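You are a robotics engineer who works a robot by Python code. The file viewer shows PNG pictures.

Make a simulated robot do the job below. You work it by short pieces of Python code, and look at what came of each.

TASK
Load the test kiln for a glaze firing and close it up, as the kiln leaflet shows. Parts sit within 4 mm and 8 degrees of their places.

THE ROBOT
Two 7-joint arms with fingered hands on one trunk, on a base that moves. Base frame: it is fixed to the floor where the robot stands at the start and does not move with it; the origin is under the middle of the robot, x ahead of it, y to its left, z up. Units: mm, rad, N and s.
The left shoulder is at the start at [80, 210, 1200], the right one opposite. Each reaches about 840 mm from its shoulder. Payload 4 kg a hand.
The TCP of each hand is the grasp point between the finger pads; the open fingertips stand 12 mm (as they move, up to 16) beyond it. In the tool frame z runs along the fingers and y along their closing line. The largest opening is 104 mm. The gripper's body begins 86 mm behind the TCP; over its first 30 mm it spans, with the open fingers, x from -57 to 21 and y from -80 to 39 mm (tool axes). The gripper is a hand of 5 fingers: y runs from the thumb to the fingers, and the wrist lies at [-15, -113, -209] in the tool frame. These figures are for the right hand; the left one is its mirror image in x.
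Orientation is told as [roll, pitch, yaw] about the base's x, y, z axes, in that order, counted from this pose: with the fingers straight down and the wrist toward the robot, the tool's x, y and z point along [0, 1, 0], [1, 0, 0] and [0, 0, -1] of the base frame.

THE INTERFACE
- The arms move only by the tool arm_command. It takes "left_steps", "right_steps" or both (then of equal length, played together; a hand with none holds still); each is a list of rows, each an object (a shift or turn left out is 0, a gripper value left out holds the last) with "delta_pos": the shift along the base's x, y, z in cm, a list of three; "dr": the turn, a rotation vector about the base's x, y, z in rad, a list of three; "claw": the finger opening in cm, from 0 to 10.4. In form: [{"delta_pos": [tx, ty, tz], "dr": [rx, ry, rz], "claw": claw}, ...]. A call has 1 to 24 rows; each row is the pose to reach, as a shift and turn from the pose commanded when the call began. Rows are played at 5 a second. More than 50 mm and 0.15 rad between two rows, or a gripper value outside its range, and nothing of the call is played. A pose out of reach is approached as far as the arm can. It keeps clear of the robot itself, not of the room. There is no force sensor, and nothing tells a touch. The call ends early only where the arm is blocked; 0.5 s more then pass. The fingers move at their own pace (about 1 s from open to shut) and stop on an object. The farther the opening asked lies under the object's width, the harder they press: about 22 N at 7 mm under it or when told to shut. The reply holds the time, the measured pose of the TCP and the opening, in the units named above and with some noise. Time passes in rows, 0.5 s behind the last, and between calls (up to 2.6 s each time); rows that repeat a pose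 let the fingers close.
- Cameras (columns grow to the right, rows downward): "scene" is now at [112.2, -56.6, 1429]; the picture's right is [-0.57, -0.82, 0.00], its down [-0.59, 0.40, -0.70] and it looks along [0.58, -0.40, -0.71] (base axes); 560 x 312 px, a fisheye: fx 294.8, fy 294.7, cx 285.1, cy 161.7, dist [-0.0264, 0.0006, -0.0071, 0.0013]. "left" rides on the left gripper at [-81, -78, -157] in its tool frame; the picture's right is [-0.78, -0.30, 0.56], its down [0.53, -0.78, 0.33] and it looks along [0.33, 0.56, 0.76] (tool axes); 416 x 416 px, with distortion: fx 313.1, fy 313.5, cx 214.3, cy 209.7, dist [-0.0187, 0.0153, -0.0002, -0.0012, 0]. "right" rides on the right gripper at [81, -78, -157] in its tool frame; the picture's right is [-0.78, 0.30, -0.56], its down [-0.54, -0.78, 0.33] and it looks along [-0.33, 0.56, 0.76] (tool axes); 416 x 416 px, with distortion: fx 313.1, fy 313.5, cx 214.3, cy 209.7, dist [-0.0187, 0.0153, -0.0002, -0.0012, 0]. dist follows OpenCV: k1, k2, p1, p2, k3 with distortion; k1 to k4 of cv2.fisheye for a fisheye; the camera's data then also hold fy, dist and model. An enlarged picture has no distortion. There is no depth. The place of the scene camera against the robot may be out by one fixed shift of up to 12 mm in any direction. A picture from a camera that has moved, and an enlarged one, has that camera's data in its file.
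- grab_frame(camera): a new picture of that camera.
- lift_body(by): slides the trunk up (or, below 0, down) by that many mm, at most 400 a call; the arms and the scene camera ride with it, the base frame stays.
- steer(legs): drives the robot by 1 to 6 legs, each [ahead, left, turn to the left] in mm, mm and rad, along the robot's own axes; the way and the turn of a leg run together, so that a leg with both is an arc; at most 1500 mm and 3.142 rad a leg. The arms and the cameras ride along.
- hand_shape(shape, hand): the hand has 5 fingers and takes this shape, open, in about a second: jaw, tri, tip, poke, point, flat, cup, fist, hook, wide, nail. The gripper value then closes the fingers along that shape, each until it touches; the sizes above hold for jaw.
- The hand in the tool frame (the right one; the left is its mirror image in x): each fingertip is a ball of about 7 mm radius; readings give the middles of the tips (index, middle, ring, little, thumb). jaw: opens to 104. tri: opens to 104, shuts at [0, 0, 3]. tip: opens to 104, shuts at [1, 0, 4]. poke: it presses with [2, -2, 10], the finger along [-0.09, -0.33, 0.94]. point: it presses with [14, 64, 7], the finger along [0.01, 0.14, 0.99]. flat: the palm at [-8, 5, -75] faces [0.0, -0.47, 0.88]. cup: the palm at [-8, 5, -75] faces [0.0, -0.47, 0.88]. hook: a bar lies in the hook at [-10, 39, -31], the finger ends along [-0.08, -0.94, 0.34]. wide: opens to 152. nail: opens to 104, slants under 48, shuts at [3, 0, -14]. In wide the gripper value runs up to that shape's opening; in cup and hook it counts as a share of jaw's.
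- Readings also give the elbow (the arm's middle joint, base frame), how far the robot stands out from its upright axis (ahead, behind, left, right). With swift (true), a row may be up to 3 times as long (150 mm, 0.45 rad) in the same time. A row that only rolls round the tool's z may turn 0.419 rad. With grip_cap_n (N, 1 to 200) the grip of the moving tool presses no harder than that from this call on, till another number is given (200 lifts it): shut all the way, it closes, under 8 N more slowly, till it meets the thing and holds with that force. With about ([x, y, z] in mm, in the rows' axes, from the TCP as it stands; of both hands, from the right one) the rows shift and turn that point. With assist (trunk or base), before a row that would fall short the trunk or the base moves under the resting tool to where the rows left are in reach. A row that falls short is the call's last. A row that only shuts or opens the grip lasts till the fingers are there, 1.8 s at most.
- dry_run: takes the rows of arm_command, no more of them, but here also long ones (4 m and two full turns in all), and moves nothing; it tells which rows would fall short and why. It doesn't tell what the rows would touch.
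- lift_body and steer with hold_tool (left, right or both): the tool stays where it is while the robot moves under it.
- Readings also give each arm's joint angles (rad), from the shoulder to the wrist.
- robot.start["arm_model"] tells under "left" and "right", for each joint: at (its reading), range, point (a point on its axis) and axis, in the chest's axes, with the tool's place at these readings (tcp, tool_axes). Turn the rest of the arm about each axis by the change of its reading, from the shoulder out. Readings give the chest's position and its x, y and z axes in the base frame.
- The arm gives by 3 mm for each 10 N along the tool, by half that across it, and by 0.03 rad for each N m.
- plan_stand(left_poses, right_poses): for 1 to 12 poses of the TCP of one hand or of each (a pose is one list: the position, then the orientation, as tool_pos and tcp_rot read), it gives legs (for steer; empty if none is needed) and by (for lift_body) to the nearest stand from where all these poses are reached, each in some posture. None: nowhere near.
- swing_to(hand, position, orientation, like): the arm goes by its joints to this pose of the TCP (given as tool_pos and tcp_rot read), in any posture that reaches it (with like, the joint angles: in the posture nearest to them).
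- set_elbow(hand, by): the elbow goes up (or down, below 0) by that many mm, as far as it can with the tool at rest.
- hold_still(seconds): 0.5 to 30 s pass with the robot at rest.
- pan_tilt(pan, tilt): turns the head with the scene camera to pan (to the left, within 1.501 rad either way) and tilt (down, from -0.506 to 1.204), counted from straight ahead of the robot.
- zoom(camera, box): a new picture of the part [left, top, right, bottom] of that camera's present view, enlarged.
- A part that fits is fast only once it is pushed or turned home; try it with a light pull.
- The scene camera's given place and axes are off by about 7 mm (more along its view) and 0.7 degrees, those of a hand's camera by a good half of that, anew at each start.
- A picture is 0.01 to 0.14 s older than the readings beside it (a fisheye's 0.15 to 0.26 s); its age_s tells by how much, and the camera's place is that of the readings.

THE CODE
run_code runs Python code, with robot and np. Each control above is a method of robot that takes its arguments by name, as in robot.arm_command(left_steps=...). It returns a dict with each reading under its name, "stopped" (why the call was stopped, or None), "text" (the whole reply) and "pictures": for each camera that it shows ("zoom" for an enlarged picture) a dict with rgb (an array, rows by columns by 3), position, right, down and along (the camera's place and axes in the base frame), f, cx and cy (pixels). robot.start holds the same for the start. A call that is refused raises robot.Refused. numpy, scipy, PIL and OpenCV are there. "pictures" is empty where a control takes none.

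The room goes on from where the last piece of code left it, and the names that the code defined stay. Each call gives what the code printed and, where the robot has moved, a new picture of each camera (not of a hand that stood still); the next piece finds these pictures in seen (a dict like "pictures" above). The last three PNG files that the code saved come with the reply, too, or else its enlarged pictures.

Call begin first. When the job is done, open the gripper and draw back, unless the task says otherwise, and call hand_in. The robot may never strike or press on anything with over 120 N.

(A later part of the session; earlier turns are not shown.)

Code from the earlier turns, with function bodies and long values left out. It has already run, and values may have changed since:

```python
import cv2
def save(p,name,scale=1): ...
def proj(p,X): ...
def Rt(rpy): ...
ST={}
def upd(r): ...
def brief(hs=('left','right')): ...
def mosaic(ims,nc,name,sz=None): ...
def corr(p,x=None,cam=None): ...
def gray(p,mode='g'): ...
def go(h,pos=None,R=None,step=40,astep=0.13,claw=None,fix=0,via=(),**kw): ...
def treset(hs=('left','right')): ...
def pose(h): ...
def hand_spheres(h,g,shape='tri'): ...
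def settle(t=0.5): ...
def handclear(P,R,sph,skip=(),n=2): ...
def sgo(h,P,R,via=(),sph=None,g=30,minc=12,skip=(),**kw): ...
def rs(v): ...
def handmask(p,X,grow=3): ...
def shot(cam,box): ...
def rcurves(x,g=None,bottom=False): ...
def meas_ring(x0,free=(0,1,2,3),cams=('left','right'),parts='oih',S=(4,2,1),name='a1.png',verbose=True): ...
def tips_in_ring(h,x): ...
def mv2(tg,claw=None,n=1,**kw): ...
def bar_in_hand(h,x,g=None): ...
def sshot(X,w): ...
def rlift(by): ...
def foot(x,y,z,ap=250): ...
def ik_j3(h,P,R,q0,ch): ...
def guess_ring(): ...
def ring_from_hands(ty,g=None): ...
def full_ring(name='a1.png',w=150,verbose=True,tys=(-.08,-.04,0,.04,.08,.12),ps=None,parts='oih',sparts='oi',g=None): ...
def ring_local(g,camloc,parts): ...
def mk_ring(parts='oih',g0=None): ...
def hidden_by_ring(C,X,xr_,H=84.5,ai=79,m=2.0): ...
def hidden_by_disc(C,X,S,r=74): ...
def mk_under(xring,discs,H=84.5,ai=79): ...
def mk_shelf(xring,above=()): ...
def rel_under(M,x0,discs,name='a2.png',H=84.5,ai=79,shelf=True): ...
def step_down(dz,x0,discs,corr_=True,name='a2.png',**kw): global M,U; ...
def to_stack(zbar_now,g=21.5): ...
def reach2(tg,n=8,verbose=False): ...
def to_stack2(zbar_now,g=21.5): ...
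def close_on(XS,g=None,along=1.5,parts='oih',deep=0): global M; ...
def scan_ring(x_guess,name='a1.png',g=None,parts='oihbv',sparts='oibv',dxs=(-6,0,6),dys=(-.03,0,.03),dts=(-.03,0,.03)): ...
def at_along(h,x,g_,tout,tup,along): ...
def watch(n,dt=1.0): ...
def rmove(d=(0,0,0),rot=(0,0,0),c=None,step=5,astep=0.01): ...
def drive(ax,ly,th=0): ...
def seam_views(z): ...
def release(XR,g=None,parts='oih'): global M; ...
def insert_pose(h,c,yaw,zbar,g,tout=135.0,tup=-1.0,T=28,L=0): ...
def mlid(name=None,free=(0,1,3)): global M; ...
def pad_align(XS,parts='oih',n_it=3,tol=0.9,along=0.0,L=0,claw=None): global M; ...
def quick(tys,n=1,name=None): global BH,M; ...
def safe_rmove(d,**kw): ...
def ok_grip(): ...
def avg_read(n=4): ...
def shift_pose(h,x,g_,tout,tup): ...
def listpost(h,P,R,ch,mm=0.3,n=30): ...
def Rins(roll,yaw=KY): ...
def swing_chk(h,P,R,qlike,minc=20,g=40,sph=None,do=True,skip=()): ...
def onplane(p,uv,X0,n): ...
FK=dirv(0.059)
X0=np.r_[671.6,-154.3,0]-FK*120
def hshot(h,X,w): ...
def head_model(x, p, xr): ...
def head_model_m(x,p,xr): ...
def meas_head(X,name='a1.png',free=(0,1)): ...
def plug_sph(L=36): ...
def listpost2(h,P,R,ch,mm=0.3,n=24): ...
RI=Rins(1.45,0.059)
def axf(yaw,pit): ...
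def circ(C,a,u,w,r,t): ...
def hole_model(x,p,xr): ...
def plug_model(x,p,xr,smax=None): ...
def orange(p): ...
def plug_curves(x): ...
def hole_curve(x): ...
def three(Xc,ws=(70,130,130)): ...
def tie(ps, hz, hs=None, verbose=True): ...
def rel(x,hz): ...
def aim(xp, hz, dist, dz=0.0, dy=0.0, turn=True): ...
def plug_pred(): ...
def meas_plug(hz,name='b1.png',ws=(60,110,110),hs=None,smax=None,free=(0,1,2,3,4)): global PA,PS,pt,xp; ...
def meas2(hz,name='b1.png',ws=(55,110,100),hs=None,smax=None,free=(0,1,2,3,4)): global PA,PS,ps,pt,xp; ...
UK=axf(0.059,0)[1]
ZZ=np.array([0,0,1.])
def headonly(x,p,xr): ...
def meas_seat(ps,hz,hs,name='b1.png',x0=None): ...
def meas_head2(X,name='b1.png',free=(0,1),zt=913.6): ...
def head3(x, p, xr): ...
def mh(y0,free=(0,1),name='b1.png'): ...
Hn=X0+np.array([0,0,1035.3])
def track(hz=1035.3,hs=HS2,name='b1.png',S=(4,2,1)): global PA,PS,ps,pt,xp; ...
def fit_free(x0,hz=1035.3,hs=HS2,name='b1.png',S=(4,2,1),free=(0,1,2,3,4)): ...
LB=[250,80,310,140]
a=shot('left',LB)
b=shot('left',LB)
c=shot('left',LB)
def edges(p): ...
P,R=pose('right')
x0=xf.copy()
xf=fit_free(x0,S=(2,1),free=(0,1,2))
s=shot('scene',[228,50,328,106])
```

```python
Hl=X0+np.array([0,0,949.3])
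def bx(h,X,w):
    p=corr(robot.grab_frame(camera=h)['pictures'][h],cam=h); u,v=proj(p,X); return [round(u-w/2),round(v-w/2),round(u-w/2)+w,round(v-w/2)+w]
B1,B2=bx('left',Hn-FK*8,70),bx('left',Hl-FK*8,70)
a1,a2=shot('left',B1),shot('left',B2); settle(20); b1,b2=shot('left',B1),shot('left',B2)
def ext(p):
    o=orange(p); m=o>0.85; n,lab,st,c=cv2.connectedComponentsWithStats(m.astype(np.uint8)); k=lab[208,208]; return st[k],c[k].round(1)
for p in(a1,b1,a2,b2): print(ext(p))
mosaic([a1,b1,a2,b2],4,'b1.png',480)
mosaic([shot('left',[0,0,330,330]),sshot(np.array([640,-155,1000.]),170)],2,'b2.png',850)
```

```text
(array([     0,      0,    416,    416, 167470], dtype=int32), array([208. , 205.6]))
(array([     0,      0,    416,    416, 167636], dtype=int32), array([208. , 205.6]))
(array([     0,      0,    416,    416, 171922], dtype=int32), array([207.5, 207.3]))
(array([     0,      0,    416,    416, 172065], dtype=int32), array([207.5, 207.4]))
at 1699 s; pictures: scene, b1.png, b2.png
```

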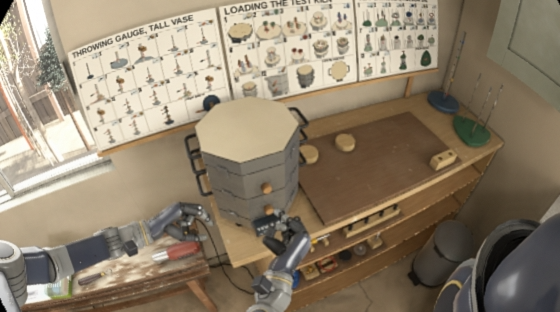

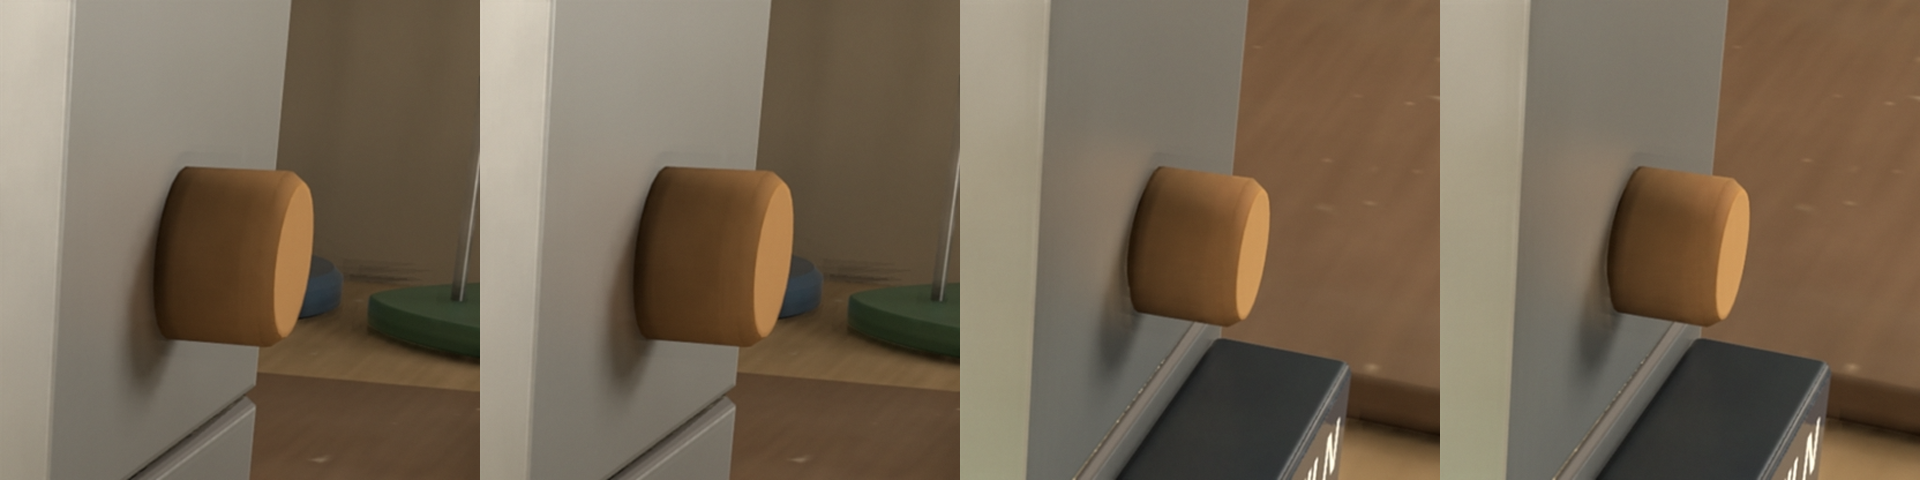

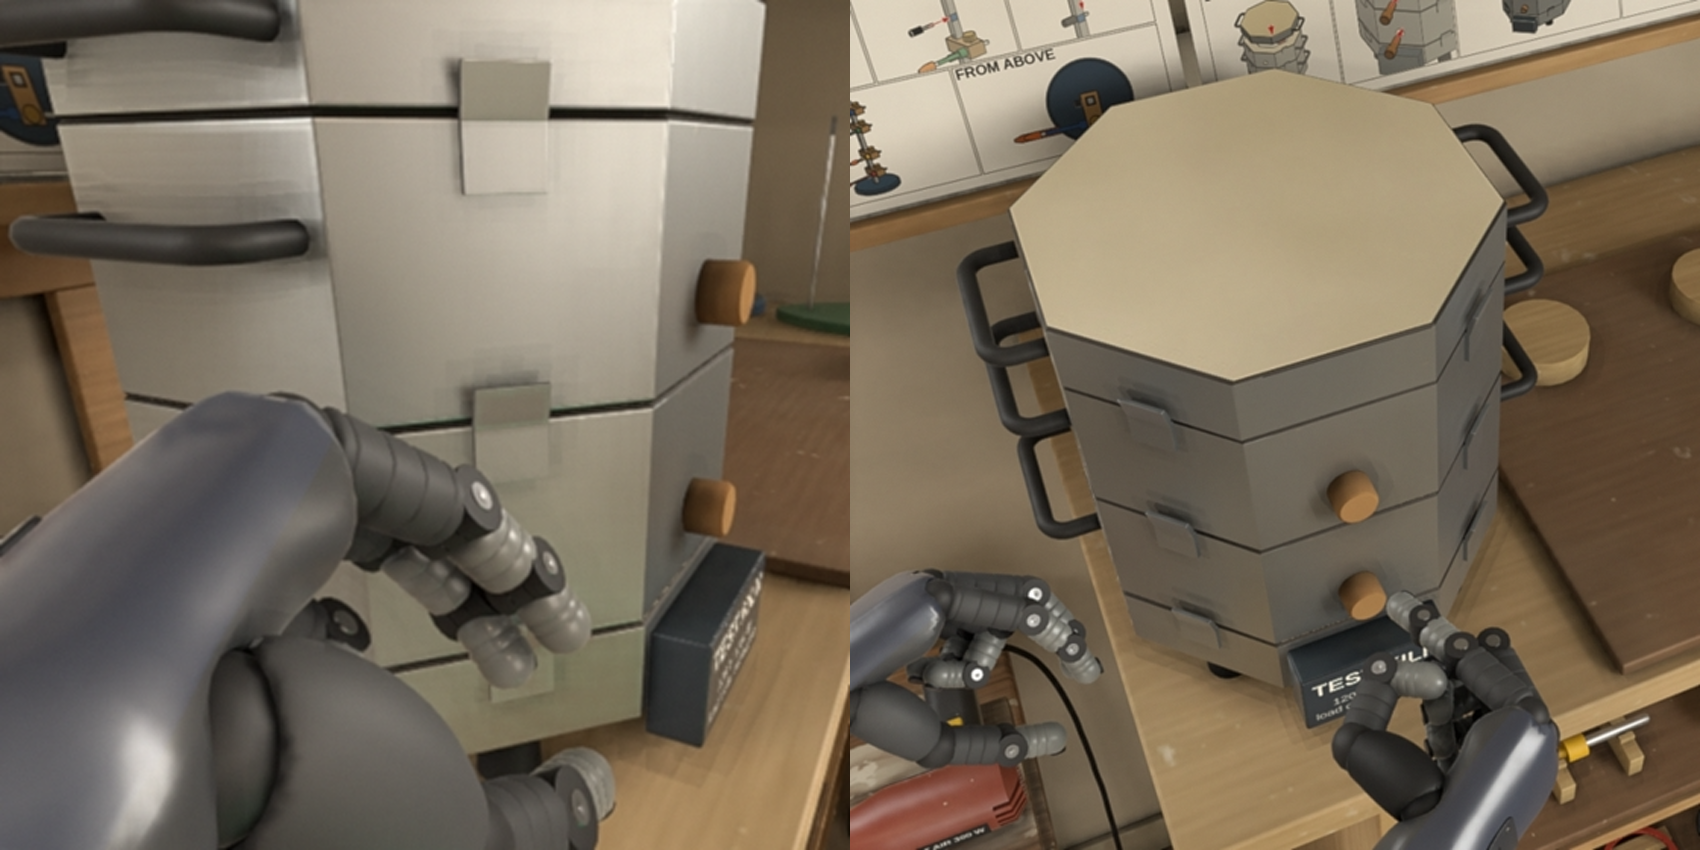

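```python
sgo('left',np.array([380,200,1040.]),Rt((0,-0.2,-0.32)),g=21,minc=35,step=25,astep=0.08)
P,R=pose('right')
sgo('right',np.array([440,-400,1075.]),RI,via=[(np.array([450,-260,1060.]),RI)],g=20,minc=35,step=25)
for h in('left','right'): upd(robot.hand_shape(shape='jaw',hand=h))
treset(); settle(1); brief()
print([handclear(*pose(h),hand_spheres(h,104)) for h in('left','right')])
s=robot.grab_frame(camera='scene')['pictures']['scene']; save(s,'b1.png',2.5); save(sshot(np.array([640,-155,1000.]),170),'b2.png',1.5)
```

```text
left path (58.4, 'ring1') arm (434, 'ring1') elbow [59.5, 480.7, 1326.7]
right path (72.5, 'ring1') arm (293, 'ring1') elbow [-57.3, -196.3, 1075.8]
left [379.8, 199.3, 1039.3] [-0.006, -0.2, -0.32] gap 98.1 q [1.595, 1.496, -2.194, 2.292, 0.278, -0.534, 1.079] elb [62.4, 482.6, 1331.1]
right [437.9, -397.5, 1073.5] [1.569, -0.121, -1.517] gap 98.0 q [0.269, -0.433, 0.077, 1.833, 0.819, 0.337, 0.7] elb [-57.3, -196.3, 1075.8]
t 1708.3 base [0.5, -24.8, -0.007] chest [3.0, -26.3, 1340.9] stopped None
[[(253, 'ring1'), (296, 'kiln')], [(164, 'ring1'), (204, 'bench')]]
at 1708 s; pictures: scene, right, left, b1.png, b2.png
```

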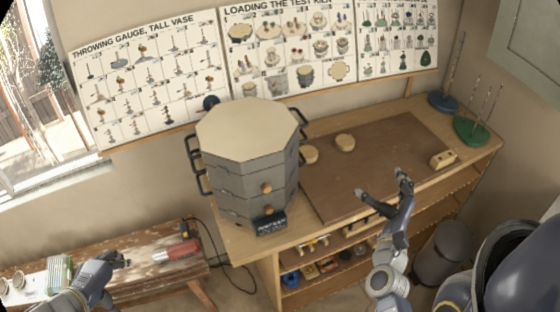

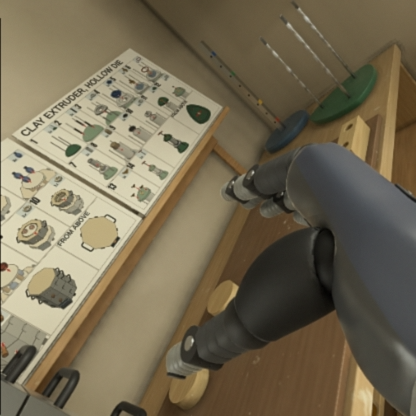

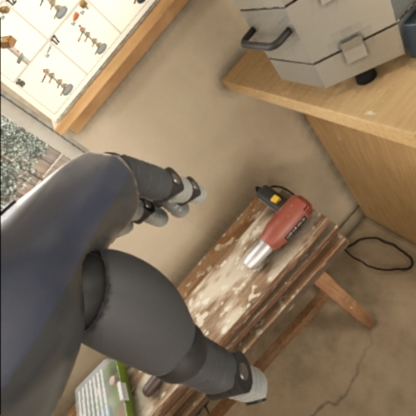

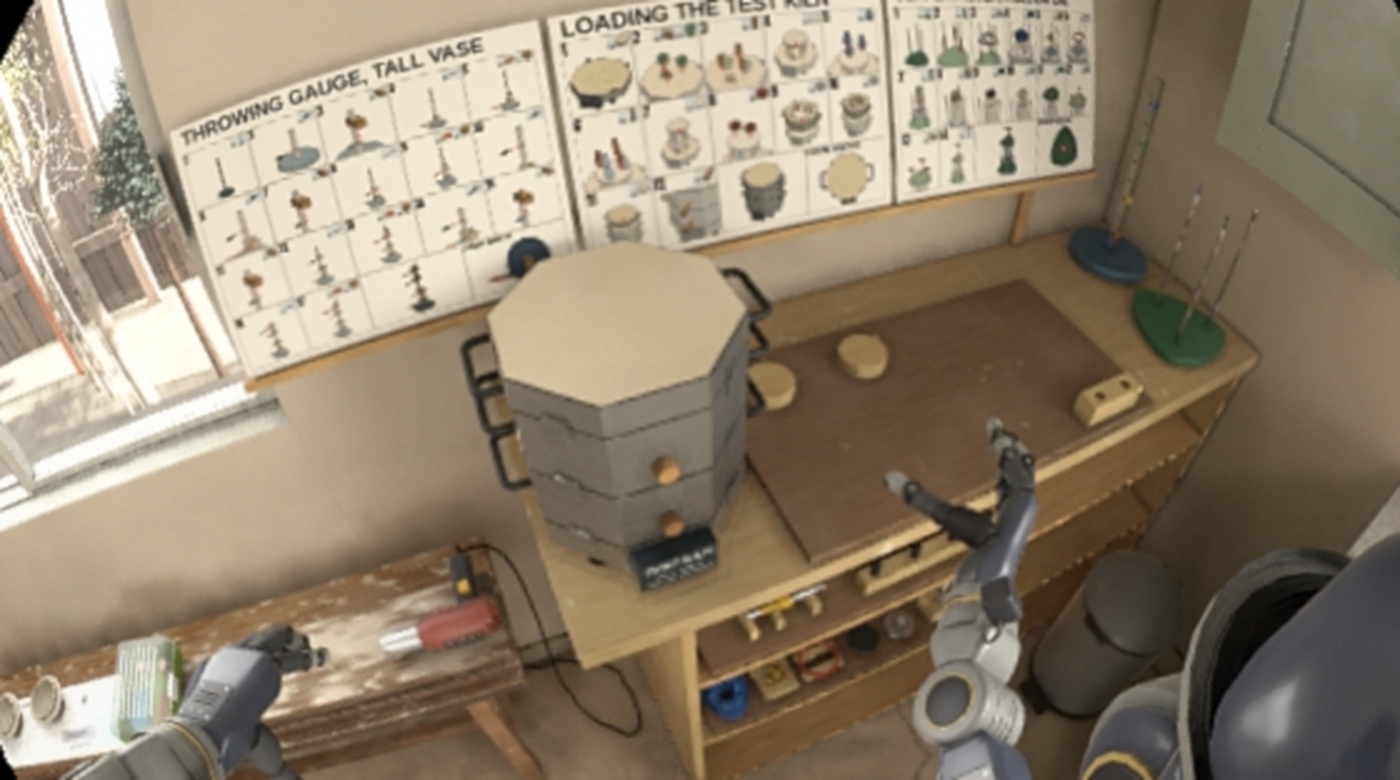

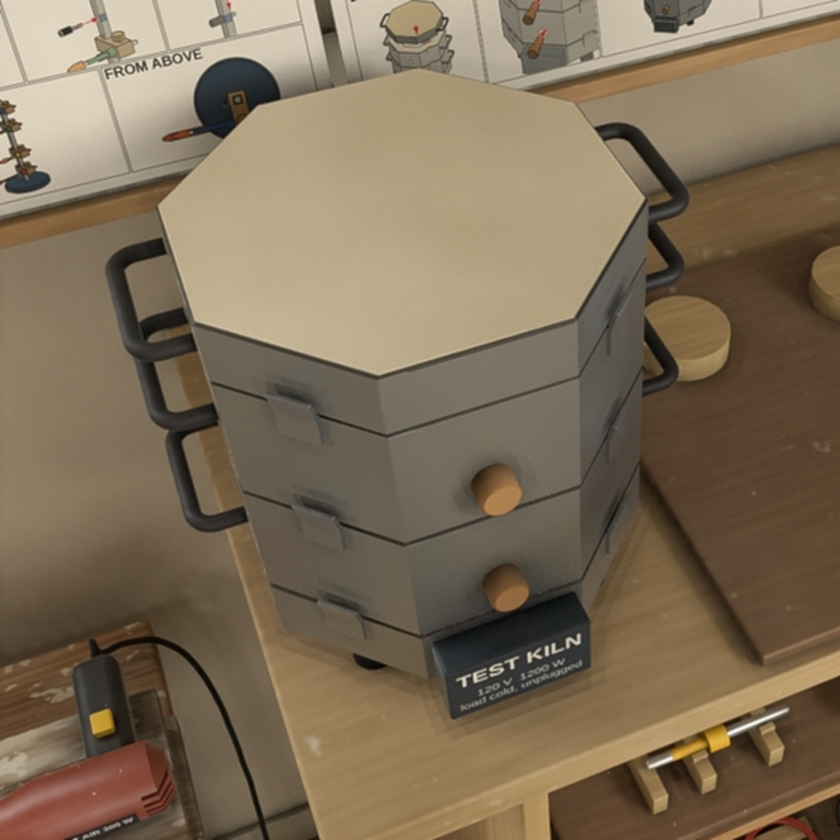

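Request:
hand_in()

```text
Handed in.
```

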